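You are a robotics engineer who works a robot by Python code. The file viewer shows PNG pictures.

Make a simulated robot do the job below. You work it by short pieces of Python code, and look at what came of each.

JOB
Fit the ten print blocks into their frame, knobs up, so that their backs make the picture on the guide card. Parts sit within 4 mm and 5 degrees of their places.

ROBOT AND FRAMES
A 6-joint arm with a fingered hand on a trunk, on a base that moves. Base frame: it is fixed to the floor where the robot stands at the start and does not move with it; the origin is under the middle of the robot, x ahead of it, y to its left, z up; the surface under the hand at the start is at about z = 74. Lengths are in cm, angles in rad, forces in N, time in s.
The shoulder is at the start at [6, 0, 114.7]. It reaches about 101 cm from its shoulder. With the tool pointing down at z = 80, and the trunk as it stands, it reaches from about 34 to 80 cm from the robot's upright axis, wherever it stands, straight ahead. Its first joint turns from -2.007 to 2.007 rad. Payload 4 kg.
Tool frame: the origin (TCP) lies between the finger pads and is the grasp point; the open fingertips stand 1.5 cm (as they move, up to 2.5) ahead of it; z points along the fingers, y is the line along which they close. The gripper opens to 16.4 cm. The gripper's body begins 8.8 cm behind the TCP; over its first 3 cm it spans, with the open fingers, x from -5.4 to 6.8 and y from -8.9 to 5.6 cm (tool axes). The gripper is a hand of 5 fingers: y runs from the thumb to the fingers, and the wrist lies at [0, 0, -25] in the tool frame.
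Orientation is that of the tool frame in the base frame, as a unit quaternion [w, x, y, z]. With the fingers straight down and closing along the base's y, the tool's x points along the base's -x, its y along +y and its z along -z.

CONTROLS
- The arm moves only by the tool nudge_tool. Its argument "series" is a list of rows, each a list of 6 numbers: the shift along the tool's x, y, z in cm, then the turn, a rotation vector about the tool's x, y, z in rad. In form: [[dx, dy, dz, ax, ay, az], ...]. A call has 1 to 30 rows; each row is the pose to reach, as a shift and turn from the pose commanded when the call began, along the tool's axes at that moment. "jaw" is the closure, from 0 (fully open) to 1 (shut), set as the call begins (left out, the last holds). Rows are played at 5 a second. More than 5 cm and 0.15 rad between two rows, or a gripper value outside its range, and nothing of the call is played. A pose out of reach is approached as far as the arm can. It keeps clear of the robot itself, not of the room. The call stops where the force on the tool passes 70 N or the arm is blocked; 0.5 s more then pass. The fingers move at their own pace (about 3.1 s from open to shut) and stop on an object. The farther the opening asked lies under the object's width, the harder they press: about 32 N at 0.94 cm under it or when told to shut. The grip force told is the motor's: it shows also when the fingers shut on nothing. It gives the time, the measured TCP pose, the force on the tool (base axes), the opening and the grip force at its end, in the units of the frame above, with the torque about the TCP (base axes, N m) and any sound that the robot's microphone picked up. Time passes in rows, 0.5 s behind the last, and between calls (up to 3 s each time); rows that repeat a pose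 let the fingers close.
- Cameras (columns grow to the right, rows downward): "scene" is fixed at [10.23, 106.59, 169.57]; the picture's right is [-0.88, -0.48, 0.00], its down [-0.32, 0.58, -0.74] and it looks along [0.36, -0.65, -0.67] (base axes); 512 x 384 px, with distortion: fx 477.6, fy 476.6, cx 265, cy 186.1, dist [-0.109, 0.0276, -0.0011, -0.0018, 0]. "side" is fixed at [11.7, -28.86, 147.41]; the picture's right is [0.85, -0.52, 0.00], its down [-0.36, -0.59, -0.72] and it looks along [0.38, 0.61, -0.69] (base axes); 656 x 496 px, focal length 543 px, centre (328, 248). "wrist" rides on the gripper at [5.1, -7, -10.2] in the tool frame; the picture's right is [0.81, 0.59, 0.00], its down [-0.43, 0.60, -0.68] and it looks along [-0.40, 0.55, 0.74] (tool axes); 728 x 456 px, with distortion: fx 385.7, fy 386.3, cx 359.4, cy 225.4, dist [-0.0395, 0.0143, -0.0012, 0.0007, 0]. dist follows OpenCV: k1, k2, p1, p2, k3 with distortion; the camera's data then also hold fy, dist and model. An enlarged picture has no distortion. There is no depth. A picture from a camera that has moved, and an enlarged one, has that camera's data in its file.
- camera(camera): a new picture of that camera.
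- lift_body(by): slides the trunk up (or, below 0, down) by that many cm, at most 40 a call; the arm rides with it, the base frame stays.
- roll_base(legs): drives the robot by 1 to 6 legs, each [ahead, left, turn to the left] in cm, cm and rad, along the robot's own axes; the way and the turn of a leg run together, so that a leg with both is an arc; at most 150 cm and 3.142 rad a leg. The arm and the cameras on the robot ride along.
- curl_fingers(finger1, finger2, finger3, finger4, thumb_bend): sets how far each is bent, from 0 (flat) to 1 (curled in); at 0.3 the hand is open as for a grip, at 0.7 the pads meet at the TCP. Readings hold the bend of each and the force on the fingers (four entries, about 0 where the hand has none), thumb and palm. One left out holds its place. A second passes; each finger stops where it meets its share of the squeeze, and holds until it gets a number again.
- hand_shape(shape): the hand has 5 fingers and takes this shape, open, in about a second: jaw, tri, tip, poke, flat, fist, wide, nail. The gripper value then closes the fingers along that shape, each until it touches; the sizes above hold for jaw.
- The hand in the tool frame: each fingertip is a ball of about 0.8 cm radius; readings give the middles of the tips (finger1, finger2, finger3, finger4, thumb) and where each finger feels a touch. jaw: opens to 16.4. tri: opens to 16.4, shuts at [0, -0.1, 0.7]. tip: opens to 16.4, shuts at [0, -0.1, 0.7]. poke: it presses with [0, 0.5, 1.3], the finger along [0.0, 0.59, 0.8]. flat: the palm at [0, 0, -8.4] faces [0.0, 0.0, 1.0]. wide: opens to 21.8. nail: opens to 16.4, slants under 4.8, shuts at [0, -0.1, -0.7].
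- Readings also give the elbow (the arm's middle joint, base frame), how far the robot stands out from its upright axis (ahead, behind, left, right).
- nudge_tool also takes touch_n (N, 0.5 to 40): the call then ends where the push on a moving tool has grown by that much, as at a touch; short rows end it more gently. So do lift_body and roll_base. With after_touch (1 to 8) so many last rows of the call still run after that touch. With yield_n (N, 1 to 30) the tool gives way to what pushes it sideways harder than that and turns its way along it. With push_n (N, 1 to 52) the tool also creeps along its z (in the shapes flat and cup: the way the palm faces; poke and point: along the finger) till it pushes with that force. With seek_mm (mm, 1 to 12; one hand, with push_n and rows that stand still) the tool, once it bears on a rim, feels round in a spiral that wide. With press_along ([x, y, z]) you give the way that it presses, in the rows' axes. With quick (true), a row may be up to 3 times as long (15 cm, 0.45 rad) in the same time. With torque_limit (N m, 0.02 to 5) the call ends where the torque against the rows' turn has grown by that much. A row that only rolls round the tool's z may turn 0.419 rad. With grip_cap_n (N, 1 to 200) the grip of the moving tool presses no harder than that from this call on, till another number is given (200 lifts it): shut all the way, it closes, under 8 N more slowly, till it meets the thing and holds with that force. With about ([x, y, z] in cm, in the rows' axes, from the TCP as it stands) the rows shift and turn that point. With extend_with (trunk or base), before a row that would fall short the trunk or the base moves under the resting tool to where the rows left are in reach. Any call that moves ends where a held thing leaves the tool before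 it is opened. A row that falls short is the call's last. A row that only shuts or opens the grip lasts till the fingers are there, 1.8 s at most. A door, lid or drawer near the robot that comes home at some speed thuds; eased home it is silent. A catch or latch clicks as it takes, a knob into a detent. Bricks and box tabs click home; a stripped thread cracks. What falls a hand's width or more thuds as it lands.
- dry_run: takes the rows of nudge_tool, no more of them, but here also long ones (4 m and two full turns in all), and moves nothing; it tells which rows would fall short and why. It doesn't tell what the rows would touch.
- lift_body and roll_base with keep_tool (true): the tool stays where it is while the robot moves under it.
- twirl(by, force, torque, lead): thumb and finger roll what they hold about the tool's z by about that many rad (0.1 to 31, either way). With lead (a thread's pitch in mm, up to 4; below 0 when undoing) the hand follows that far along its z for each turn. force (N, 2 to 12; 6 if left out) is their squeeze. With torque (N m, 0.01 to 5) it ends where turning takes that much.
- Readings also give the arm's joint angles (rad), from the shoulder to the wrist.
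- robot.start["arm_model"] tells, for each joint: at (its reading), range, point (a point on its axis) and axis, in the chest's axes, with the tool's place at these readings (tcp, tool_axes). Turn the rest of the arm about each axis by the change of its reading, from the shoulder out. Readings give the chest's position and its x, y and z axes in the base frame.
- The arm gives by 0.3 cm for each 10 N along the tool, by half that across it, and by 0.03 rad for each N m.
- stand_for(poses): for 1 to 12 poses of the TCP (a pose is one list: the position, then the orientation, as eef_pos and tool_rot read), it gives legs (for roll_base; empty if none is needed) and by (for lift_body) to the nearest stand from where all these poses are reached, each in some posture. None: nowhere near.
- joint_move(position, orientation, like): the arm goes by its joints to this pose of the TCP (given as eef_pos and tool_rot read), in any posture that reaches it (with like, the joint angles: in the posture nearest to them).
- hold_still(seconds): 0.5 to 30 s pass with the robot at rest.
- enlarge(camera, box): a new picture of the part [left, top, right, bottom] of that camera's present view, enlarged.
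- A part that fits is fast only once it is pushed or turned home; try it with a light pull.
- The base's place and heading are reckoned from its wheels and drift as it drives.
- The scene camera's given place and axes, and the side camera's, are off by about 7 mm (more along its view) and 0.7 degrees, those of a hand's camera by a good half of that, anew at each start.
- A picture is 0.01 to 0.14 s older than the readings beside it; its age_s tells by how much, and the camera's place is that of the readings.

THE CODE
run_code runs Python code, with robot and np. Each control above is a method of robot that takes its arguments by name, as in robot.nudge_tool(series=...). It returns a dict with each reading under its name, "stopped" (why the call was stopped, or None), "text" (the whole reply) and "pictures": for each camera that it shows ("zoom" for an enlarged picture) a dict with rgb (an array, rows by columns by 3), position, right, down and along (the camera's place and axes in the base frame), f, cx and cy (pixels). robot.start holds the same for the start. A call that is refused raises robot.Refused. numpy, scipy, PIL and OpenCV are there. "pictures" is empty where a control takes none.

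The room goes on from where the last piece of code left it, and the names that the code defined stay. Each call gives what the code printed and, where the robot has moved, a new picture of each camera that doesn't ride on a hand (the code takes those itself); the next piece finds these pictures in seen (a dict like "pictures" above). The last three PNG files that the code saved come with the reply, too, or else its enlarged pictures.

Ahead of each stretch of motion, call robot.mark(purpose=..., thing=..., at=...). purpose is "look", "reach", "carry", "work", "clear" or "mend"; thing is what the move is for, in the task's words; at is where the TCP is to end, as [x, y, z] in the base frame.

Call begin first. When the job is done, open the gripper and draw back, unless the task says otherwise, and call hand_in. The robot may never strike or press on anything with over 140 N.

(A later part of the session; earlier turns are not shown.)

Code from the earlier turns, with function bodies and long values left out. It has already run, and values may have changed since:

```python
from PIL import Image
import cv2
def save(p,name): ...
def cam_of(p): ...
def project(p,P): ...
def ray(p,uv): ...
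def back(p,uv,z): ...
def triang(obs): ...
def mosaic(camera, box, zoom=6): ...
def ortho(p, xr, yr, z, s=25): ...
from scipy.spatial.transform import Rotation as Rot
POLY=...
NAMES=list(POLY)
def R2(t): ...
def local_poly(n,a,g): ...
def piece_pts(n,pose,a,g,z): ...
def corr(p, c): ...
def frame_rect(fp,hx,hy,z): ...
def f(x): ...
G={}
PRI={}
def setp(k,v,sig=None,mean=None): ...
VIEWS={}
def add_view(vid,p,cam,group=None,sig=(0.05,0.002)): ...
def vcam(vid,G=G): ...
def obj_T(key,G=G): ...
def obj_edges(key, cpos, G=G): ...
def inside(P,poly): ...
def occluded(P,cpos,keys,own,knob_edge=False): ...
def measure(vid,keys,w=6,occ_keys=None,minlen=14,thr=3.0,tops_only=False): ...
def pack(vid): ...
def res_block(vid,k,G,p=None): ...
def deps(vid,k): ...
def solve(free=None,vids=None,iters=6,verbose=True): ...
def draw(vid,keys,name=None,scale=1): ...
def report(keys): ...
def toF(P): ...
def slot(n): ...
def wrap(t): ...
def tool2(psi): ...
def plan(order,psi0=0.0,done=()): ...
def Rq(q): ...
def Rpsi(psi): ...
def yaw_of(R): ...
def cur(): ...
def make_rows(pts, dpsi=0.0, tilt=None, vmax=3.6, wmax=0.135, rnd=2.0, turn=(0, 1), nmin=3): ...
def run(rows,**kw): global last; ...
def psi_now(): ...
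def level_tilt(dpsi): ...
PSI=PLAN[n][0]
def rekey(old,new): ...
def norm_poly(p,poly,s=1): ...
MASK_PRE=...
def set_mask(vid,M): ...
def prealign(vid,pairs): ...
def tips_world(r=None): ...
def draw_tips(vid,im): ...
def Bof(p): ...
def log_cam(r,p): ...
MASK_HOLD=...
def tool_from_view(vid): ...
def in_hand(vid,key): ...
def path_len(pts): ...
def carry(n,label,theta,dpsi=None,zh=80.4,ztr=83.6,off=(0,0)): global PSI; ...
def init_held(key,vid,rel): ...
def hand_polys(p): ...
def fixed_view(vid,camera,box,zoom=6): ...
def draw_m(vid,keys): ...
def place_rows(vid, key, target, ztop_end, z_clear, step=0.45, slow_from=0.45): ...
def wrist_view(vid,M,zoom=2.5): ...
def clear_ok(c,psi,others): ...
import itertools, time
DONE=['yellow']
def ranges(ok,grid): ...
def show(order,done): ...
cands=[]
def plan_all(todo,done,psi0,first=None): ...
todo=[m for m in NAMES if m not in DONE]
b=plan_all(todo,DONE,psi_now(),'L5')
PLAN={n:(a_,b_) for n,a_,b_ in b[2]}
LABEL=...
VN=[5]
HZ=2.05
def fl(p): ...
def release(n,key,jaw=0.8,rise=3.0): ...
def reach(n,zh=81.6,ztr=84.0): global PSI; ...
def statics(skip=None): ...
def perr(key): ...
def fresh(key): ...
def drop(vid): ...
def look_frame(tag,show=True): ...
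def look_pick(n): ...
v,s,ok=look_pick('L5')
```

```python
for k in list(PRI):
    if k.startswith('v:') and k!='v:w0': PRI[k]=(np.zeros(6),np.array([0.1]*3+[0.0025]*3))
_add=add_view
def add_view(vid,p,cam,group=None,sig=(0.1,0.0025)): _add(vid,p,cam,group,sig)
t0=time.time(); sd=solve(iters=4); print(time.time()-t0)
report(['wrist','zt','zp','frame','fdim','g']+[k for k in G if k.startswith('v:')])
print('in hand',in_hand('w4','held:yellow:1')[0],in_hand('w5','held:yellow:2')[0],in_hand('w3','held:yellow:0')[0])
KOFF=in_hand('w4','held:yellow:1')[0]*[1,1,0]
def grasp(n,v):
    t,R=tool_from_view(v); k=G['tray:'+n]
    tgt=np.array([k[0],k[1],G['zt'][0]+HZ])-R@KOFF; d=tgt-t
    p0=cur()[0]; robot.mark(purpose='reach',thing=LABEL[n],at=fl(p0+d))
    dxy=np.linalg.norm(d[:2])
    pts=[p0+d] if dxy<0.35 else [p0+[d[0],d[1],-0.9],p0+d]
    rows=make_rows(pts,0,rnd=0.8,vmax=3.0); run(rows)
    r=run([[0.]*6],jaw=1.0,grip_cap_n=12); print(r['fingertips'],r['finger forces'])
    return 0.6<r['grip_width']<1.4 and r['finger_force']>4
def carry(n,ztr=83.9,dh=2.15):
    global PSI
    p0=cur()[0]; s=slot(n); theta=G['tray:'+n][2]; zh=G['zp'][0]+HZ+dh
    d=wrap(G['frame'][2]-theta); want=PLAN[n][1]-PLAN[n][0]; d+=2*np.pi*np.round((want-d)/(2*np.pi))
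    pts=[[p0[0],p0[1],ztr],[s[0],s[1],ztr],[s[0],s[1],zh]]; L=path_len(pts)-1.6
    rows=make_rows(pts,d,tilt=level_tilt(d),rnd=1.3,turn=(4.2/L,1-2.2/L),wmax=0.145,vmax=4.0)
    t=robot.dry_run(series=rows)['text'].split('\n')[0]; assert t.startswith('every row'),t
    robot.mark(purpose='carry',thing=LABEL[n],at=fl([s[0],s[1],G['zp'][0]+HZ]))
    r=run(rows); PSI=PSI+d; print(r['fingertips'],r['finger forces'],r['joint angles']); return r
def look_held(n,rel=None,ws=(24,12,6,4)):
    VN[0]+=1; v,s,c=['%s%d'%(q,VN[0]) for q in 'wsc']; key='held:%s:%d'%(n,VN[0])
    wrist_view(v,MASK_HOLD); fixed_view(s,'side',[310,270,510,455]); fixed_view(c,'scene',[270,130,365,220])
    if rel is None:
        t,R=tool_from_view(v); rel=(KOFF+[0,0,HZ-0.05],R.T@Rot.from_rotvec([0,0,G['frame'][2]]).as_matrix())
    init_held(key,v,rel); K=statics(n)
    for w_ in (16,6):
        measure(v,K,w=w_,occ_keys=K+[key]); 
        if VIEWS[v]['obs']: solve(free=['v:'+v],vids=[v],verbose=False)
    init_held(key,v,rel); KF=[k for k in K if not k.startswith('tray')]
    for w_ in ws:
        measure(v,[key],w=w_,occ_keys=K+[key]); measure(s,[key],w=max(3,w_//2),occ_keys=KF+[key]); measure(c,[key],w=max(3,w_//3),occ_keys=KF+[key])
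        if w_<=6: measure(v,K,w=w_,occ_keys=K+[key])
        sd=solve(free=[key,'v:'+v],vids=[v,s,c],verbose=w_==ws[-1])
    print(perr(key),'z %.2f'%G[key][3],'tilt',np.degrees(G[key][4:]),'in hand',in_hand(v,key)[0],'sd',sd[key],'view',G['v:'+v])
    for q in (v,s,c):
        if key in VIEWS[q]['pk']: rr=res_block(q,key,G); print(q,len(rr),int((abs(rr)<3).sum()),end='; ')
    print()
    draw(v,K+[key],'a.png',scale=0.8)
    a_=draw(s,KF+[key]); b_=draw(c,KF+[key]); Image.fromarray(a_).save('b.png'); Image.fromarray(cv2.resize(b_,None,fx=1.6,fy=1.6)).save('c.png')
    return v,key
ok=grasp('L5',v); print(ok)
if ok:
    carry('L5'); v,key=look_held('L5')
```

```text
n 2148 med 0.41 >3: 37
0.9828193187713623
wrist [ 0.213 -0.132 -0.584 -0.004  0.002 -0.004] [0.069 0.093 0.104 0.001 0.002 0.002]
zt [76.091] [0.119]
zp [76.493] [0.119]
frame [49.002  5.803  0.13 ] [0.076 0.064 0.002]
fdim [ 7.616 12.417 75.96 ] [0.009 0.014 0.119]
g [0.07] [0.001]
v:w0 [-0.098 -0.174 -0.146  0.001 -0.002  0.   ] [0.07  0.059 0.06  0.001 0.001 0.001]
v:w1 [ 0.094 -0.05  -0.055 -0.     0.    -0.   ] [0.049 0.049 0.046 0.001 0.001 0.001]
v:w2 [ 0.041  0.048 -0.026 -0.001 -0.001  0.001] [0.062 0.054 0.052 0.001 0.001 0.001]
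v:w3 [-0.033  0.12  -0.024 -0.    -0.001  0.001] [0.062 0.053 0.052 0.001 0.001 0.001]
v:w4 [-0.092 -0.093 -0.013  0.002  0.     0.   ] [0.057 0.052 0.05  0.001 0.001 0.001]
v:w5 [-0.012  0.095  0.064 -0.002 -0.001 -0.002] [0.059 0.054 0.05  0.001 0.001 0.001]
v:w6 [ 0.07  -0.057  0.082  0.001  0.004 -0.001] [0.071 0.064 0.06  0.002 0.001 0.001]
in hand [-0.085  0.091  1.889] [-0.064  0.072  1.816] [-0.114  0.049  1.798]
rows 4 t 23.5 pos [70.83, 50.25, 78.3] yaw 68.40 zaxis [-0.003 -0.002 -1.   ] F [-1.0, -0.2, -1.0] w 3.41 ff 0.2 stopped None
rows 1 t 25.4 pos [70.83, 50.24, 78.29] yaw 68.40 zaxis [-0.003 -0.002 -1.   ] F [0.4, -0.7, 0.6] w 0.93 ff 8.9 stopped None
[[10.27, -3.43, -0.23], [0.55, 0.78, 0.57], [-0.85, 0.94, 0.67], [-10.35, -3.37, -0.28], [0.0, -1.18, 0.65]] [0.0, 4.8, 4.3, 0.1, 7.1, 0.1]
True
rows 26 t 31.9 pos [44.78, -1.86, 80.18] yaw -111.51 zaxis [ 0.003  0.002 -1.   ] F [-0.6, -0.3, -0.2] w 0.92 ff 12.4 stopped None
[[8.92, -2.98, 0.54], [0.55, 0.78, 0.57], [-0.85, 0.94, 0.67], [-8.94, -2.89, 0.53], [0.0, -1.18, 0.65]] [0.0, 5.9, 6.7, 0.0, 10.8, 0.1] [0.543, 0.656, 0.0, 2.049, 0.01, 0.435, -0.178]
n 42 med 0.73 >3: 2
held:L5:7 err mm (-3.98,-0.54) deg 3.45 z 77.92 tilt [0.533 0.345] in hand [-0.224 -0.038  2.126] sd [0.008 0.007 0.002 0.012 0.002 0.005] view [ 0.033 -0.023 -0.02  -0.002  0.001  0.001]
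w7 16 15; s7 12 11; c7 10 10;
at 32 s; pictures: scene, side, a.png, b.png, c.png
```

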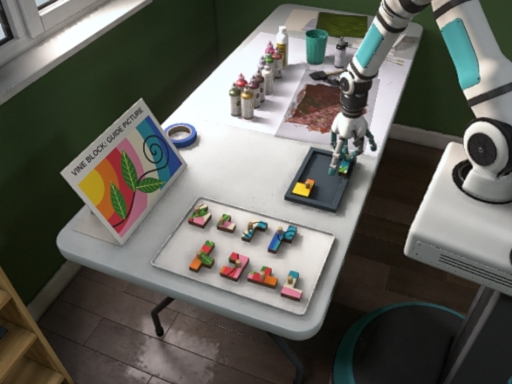

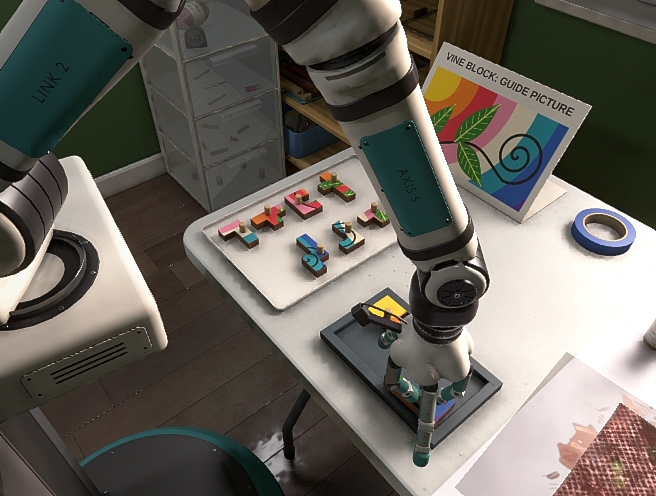

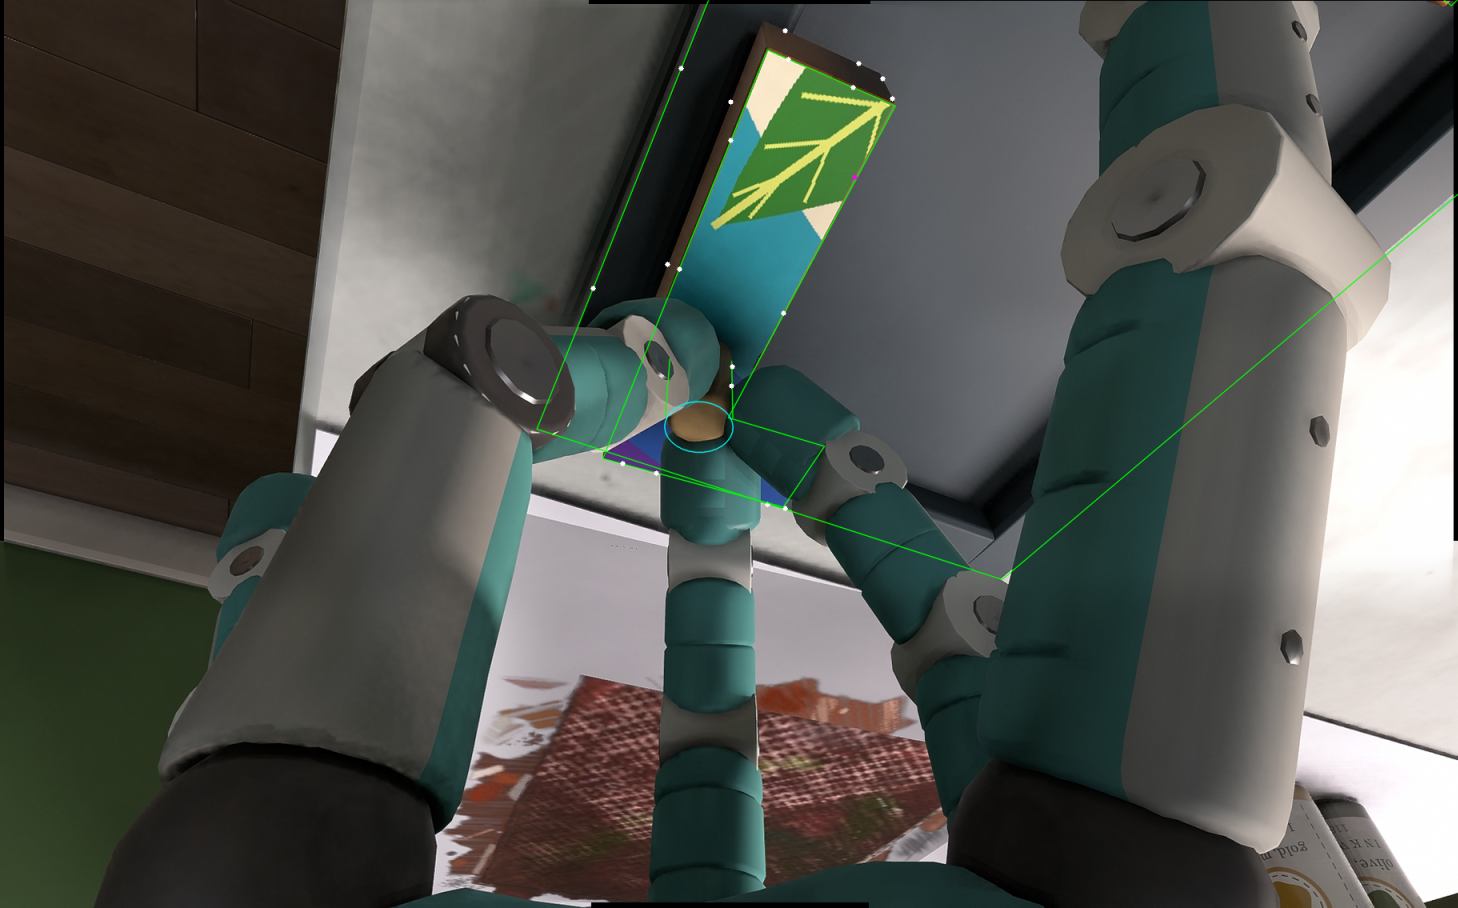

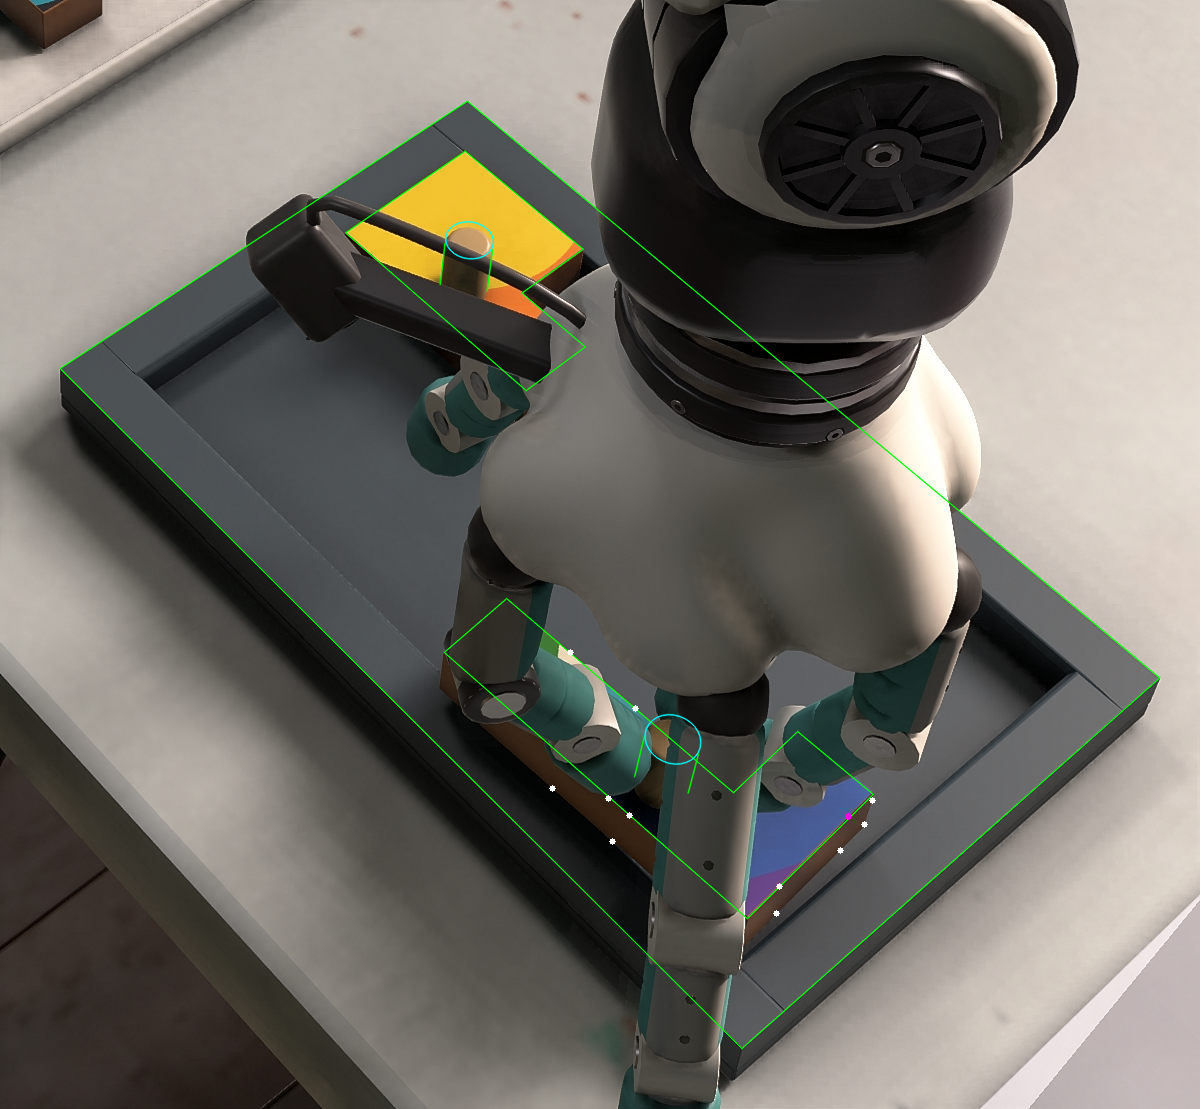

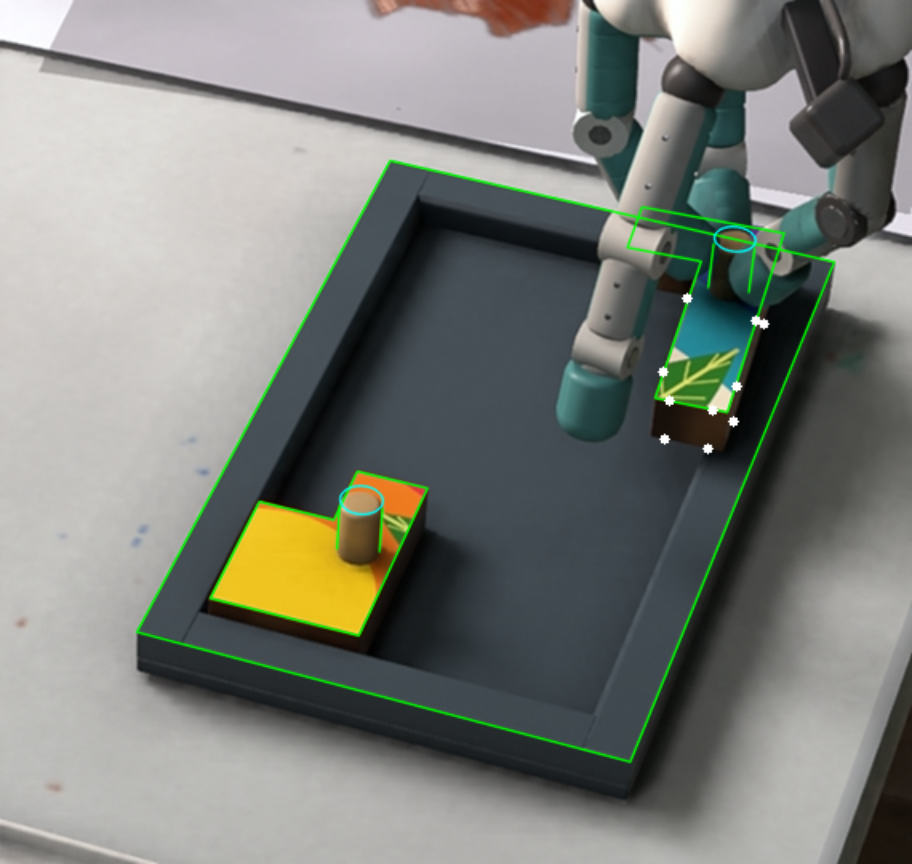

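```python
def seg_dist(P,Q):
    # smallest distance between two outlines (negative if a corner is inside the other)
    def one(P,Q):
        A=Q; B=np.roll(Q,-1,0); e=B-A; d=P[:,None]-A[None]
        t=np.clip((d*e).sum(-1)/(e*e).sum(-1),0,1); D=np.linalg.norm(d-t[...,None]*e,axis=-1).min(1)
        return np.where(inside(P,Q),-D,D)
    return np.r_[one(P,Q),one(Q,P)]
def outline(n,pose): return piece_pts(n,pose,G['a'][0],G['g'][0],0)[:,:2]
def gaps(n,pose):
    P=outline(n,pose); F=toF(P); out={'wall':np.r_[6.1-abs(F[:,0]),10.9-abs(F[:,1])]}
    for m in NAMES:
        if m!=n: out[m]=seg_dist(P,outline(m,G['put:'+m] if m in DONE else np.r_[slot(m),G['frame'][2]]))
    return out
def best_target(n):
    from scipy.optimize import minimize
    p0=np.r_[slot(n),G['frame'][2]]
    def c(x):
        g_=gaps(n,p0+x*[1,1,0.25]); return np.log(sum(np.exp(-v/0.03).sum()*(1 if (m in DONE or m=='wall') else 0.5) for m,v in g_.items()))+60*x@x
    x=minimize(c,np.zeros(3),method='BFGS').x; p=p0+x*[1,1,0.25]
    print('target shift',x*[10,10,0.25*57.3],'gaps',{m:round(float(v.min())*10,2) for m,v in gaps(n,p).items() if v.min()<0.4 and (m in DONE or m=='wall')})
    return p
def place(n,v,key,z_clear=None):
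    tg=best_target(n); zp=G['zp'][0]
    rows=place_rows(v,key,tg,zp-0.1,z_clear or zp+1.8,slow_from=0.4)
    robot.mark(purpose='carry',thing=LABEL[n],at=fl([tg[0],tg[1],zp+HZ]))
    rel=in_hand(v,key); r=run(rows,touch_n=3)
    v2,key2=look_held(n,rel,ws=(12,6,4))
    g_=gaps(n,G[key2][:3]); print('gaps',{m:round(float(x.min())*10,2) for m,x in g_.items() if x.min()<0.4})
    ok=G[key2][3]<zp+0.13 and np.linalg.norm(G[key2][4:])<0.035 and np.linalg.norm(G[key2][:2]-slot(n))<0.12 and abs(wrap(G[key2][2]-G['frame'][2]))<0.022
    return v2,key2,ok
v,key,ok=place('L5',v,key,z_clear=77.8); print(ok)
```

```text
target shift [-0.164 -0.183 -0.012] gaps {'wall': 1.51}
rows 10 t 34.2 pos [45.25, -1.72, 78.81] yaw -115.32 zaxis [ 0.006 -0.01  -1.   ] F [-0.5, 0.0, -1.0] w 0.91 ff 12.4 stopped None
n 36 med 0.71 >3: 2
held:L5:8 err mm (0.35,0.17) deg -0.13 z 76.60 tilt [-1.031  0.252] in hand [-0.258 -0.032  2.134] sd [0.009 0.007 0.002 0.011 0.002 0.006] view [ 0.005 -0.071  0.041 -0.005 -0.001 -0.   ]
w8 16 14; s8 6 6; c8 10 10; 
gaps {'wall': 1.8, 'P': 0.92, 'spiral': 0.97, 'N': 1.03}
True
at 34 s; pictures: scene, side, a.png, b.png, c.png
```

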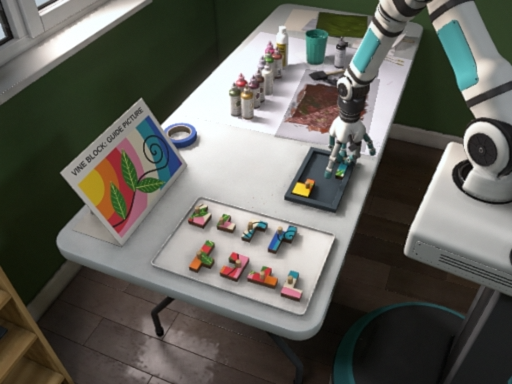

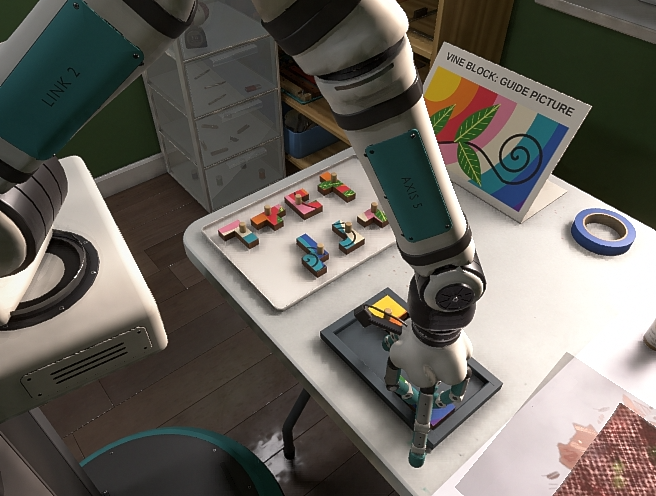

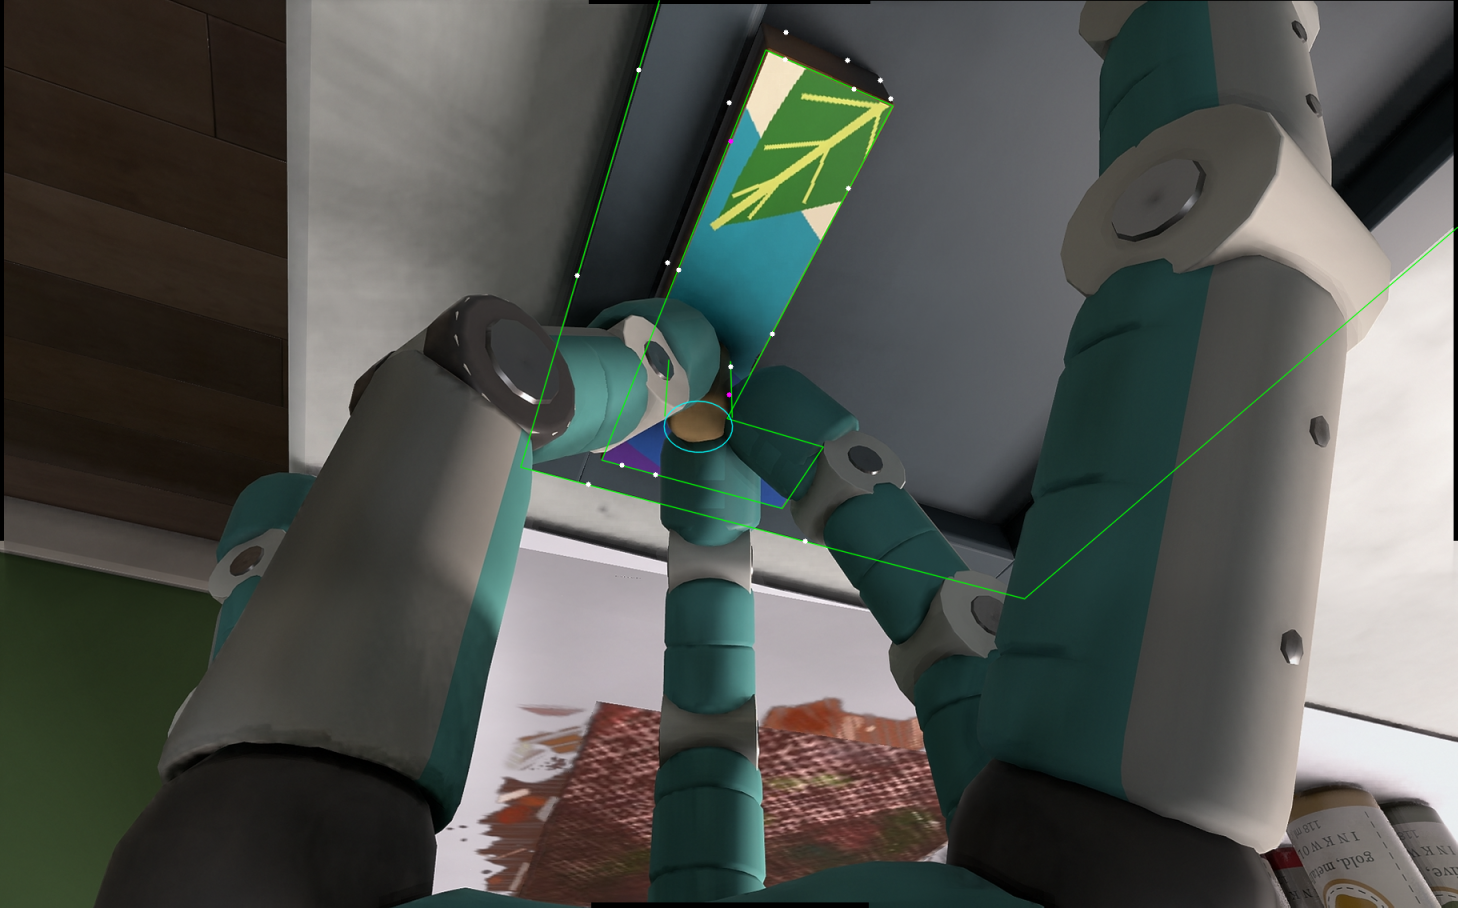

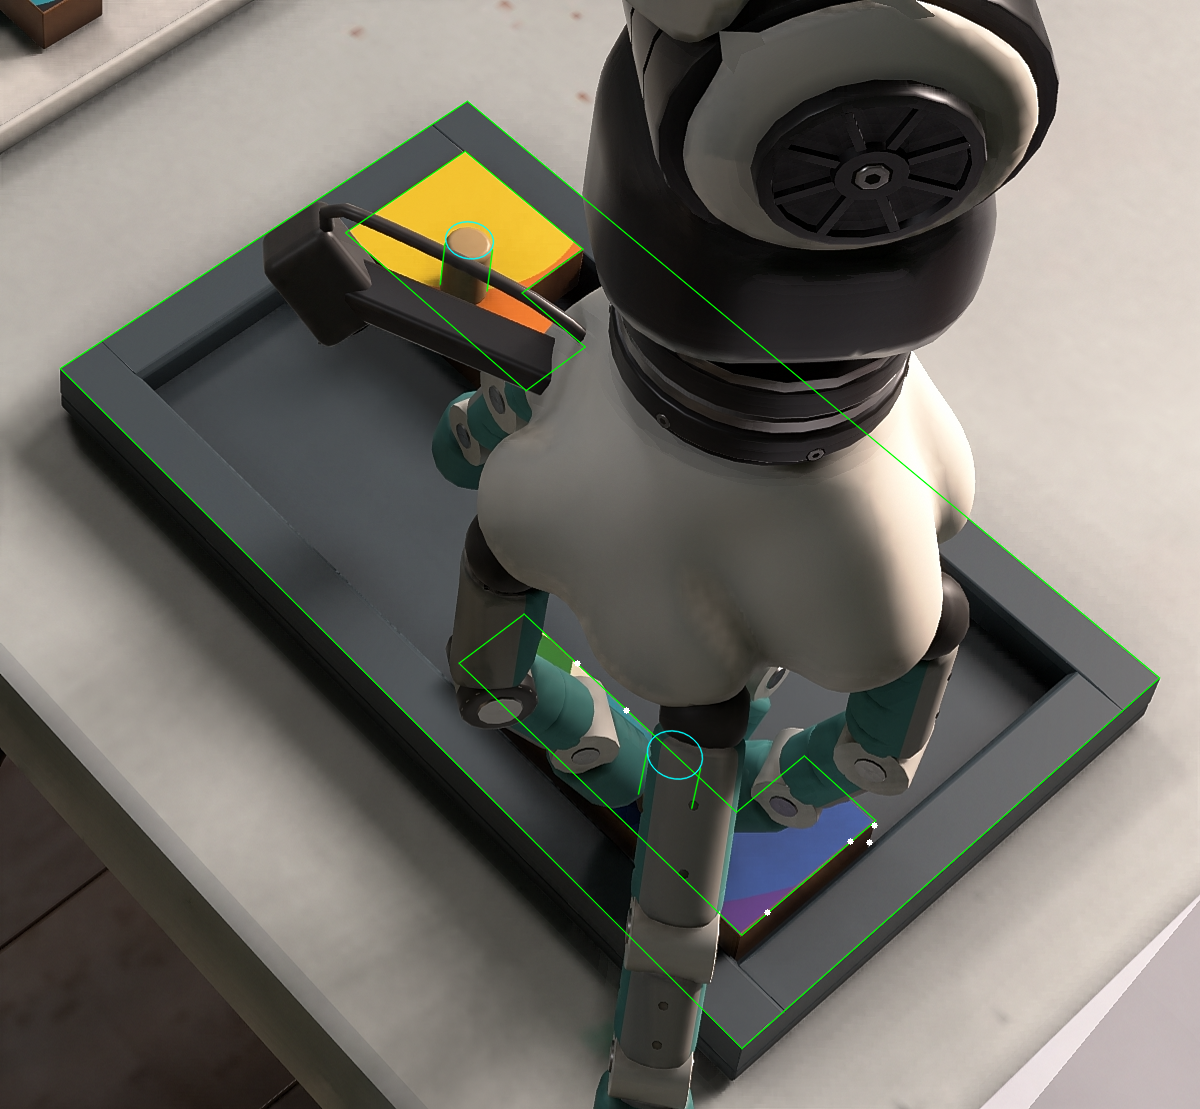

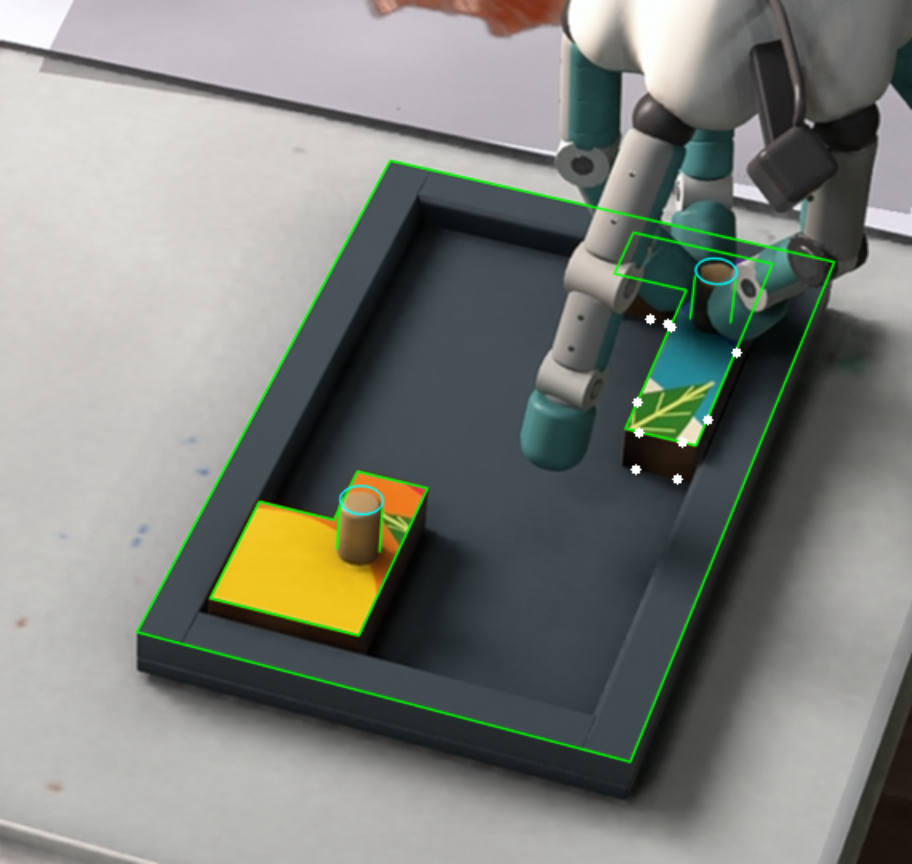

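```python
release('L5',key)
reach('P',zh=81.8)
Image.fromarray(look_frame('2')).save('a.png')
v,s,ok=look_pick('P'); print(ok); draw(v,statics(),'b.png',scale=0.6); draw(s,statics(),'c.png',scale=0.6)
```

```text
rows 5 t 36.7 pos [45.39, -1.42, 81.69] yaw -115.32 zaxis [ 0.006 -0.013 -1.   ] F [-0.6, -0.3, 0.1] w 3.14 ff 0.1 stopped None
rows 14 t 40.1 pos [72.45, 36.46, 82.29] yaw -105.27 zaxis [ 0.  0. -1.] F [0.3, 0.1, 0.3] w 3.14 ff 0.1 stopped None
n 78 med 0.36 >3: 0
frame shift [-0.001 -0.003  0.   ] zp [76.479]
put:yellow err mm (-0.04,0.04) deg 0.63
put:L5 err mm (-0.56,0.58) deg 0.11
n 60 med 0.73 >3: 4
tray:P moved [-0.012 -0.02  -0.006] obs 42 good 40 view [-0.089 -0.12  -0.048  0.    -0.001  0.001] tool [72.361 36.547 82.175]
True
at 40 s; pictures: scene, side, a.png, b.png, c.png
```

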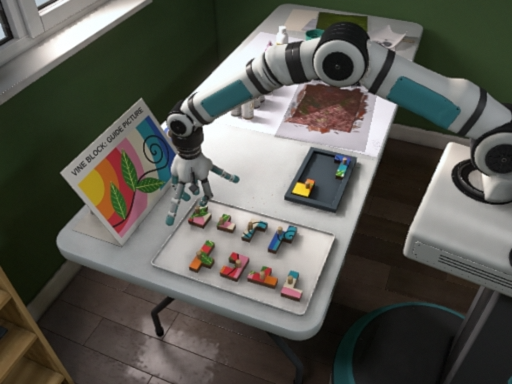

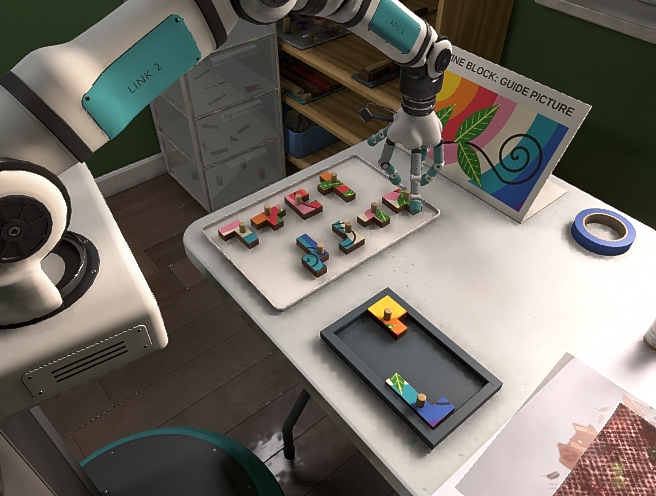

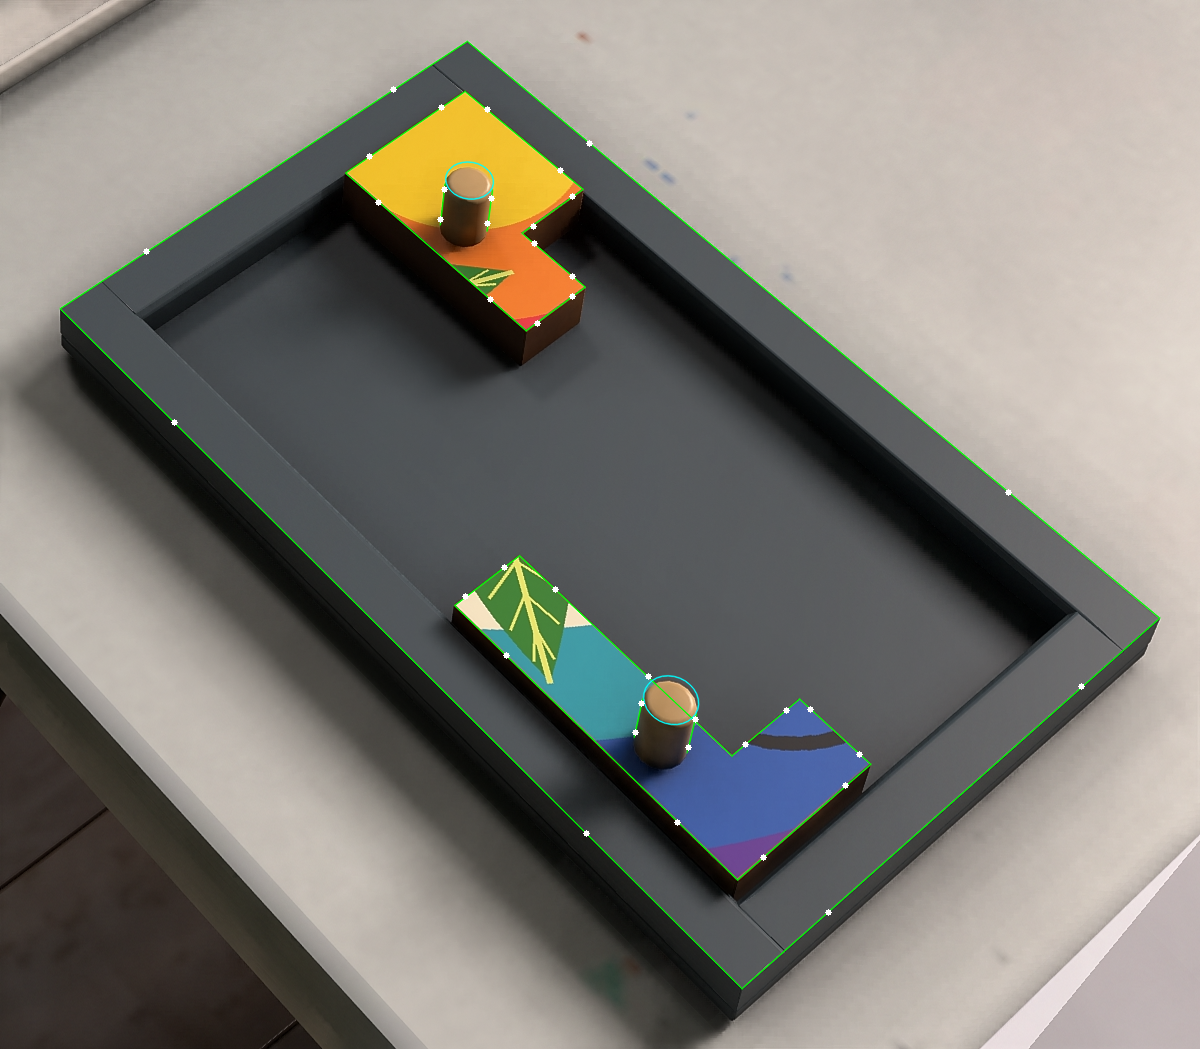

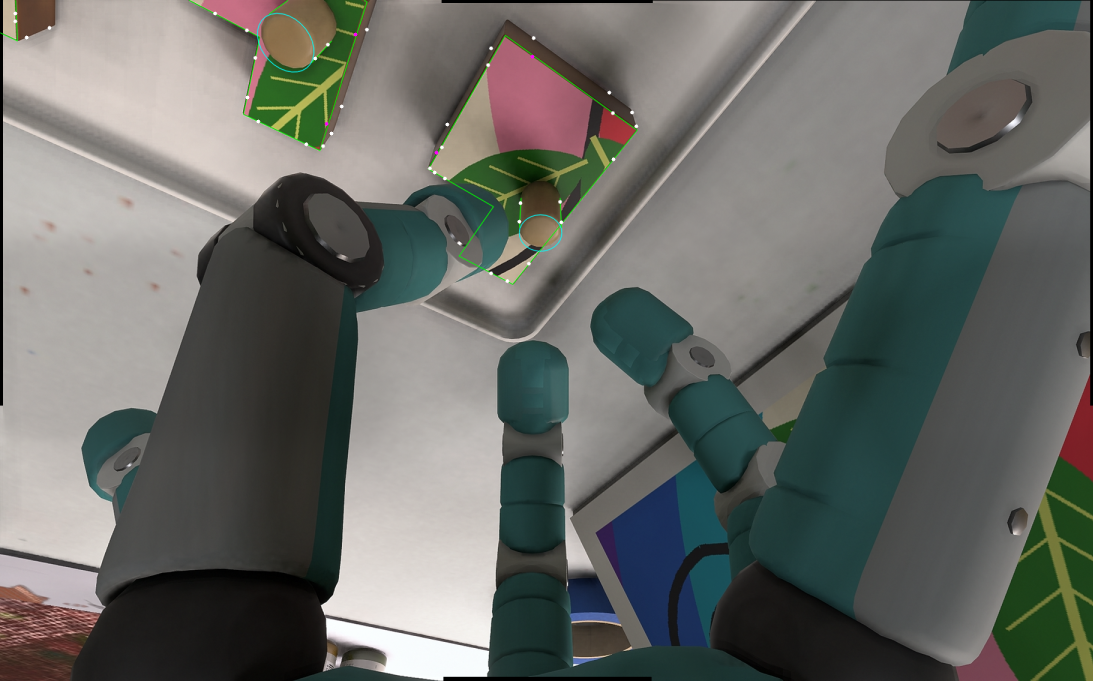

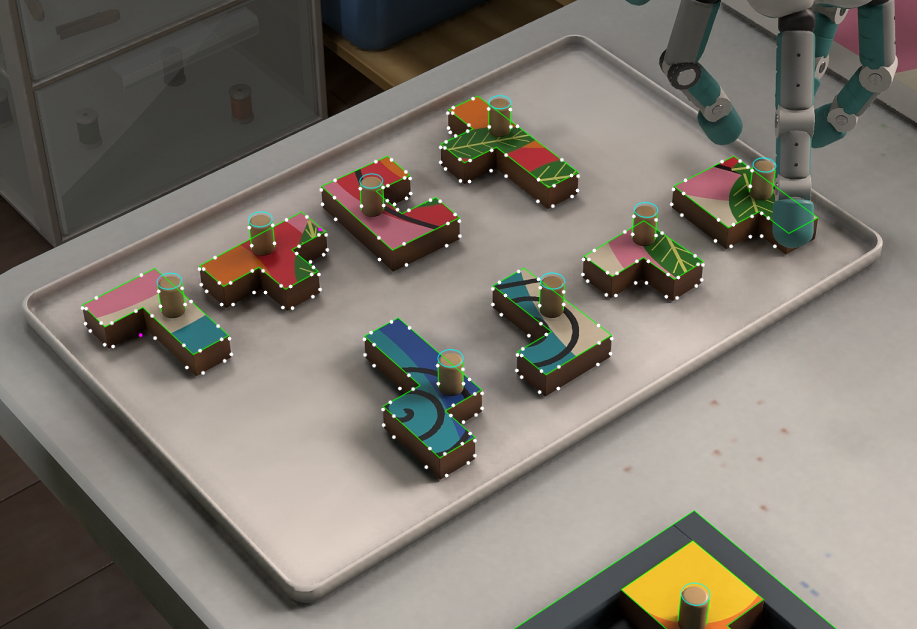

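```python
KOFF=np.array([-0.13,0.03,0])
ok=grasp('P',v); print(ok)
if ok:
    carry('P',dh=2.6); v,key=look_held('P')
```

```text
rows 4 t 42.0 pos [72.71, 36.56, 78.42] yaw -105.27 zaxis [ 0.  0. -1.] F [-0.5, 0.1, 0.0] w 3.14 ff 0.0 stopped None
rows 1 t 43.7 pos [72.7, 36.57, 78.38] yaw -105.27 zaxis [ 0.  0. -1.] F [-0.1, 0.7, -0.4] w 0.9 ff 12.5 stopped None
[[10.54, -3.39, -0.38], [0.83, 1.0, 0.8], [-0.71, 0.84, 0.65], [-10.41, -3.3, -0.28], [0.03, -1.21, 0.57]] [0.1, 6.7, 7.4, 0.1, 11.1, 0.0]
True
rows 15 t 47.1 pos [46.54, 5.11, 80.7] yaw -102.50 zaxis [-0.001  0.007 -1.   ] F [0.0, -0.7, 0.3] w 0.93 ff 12.2 stopped None
[[8.87, -2.9, 0.58], [0.82, 1.07, 0.57], [-0.72, 0.84, 0.55], [-9.01, -2.88, 0.51], [0.03, -1.21, 0.57]] [0.0, 6.6, 7.3, 0.0, 11.3, 0.0] [0.387, 0.618, 0.0, 2.103, 0.016, 0.424, -0.188]
n 74 med 0.6 >3: 2
held:P:10 err mm (-0.37,-3.15) deg 2.47 z 78.72 tilt [1.06  0.163] in hand [0.064 0.062 2.111] sd [0.005 0.007 0.002 0.01  0.002 0.003] view [-0.084  0.036  0.068  0.002 -0.     0.001]
w10 18 17; s10 14 14; c10 10 10;
at 47 s; pictures: scene, side, a.png, b.png, c.png
```

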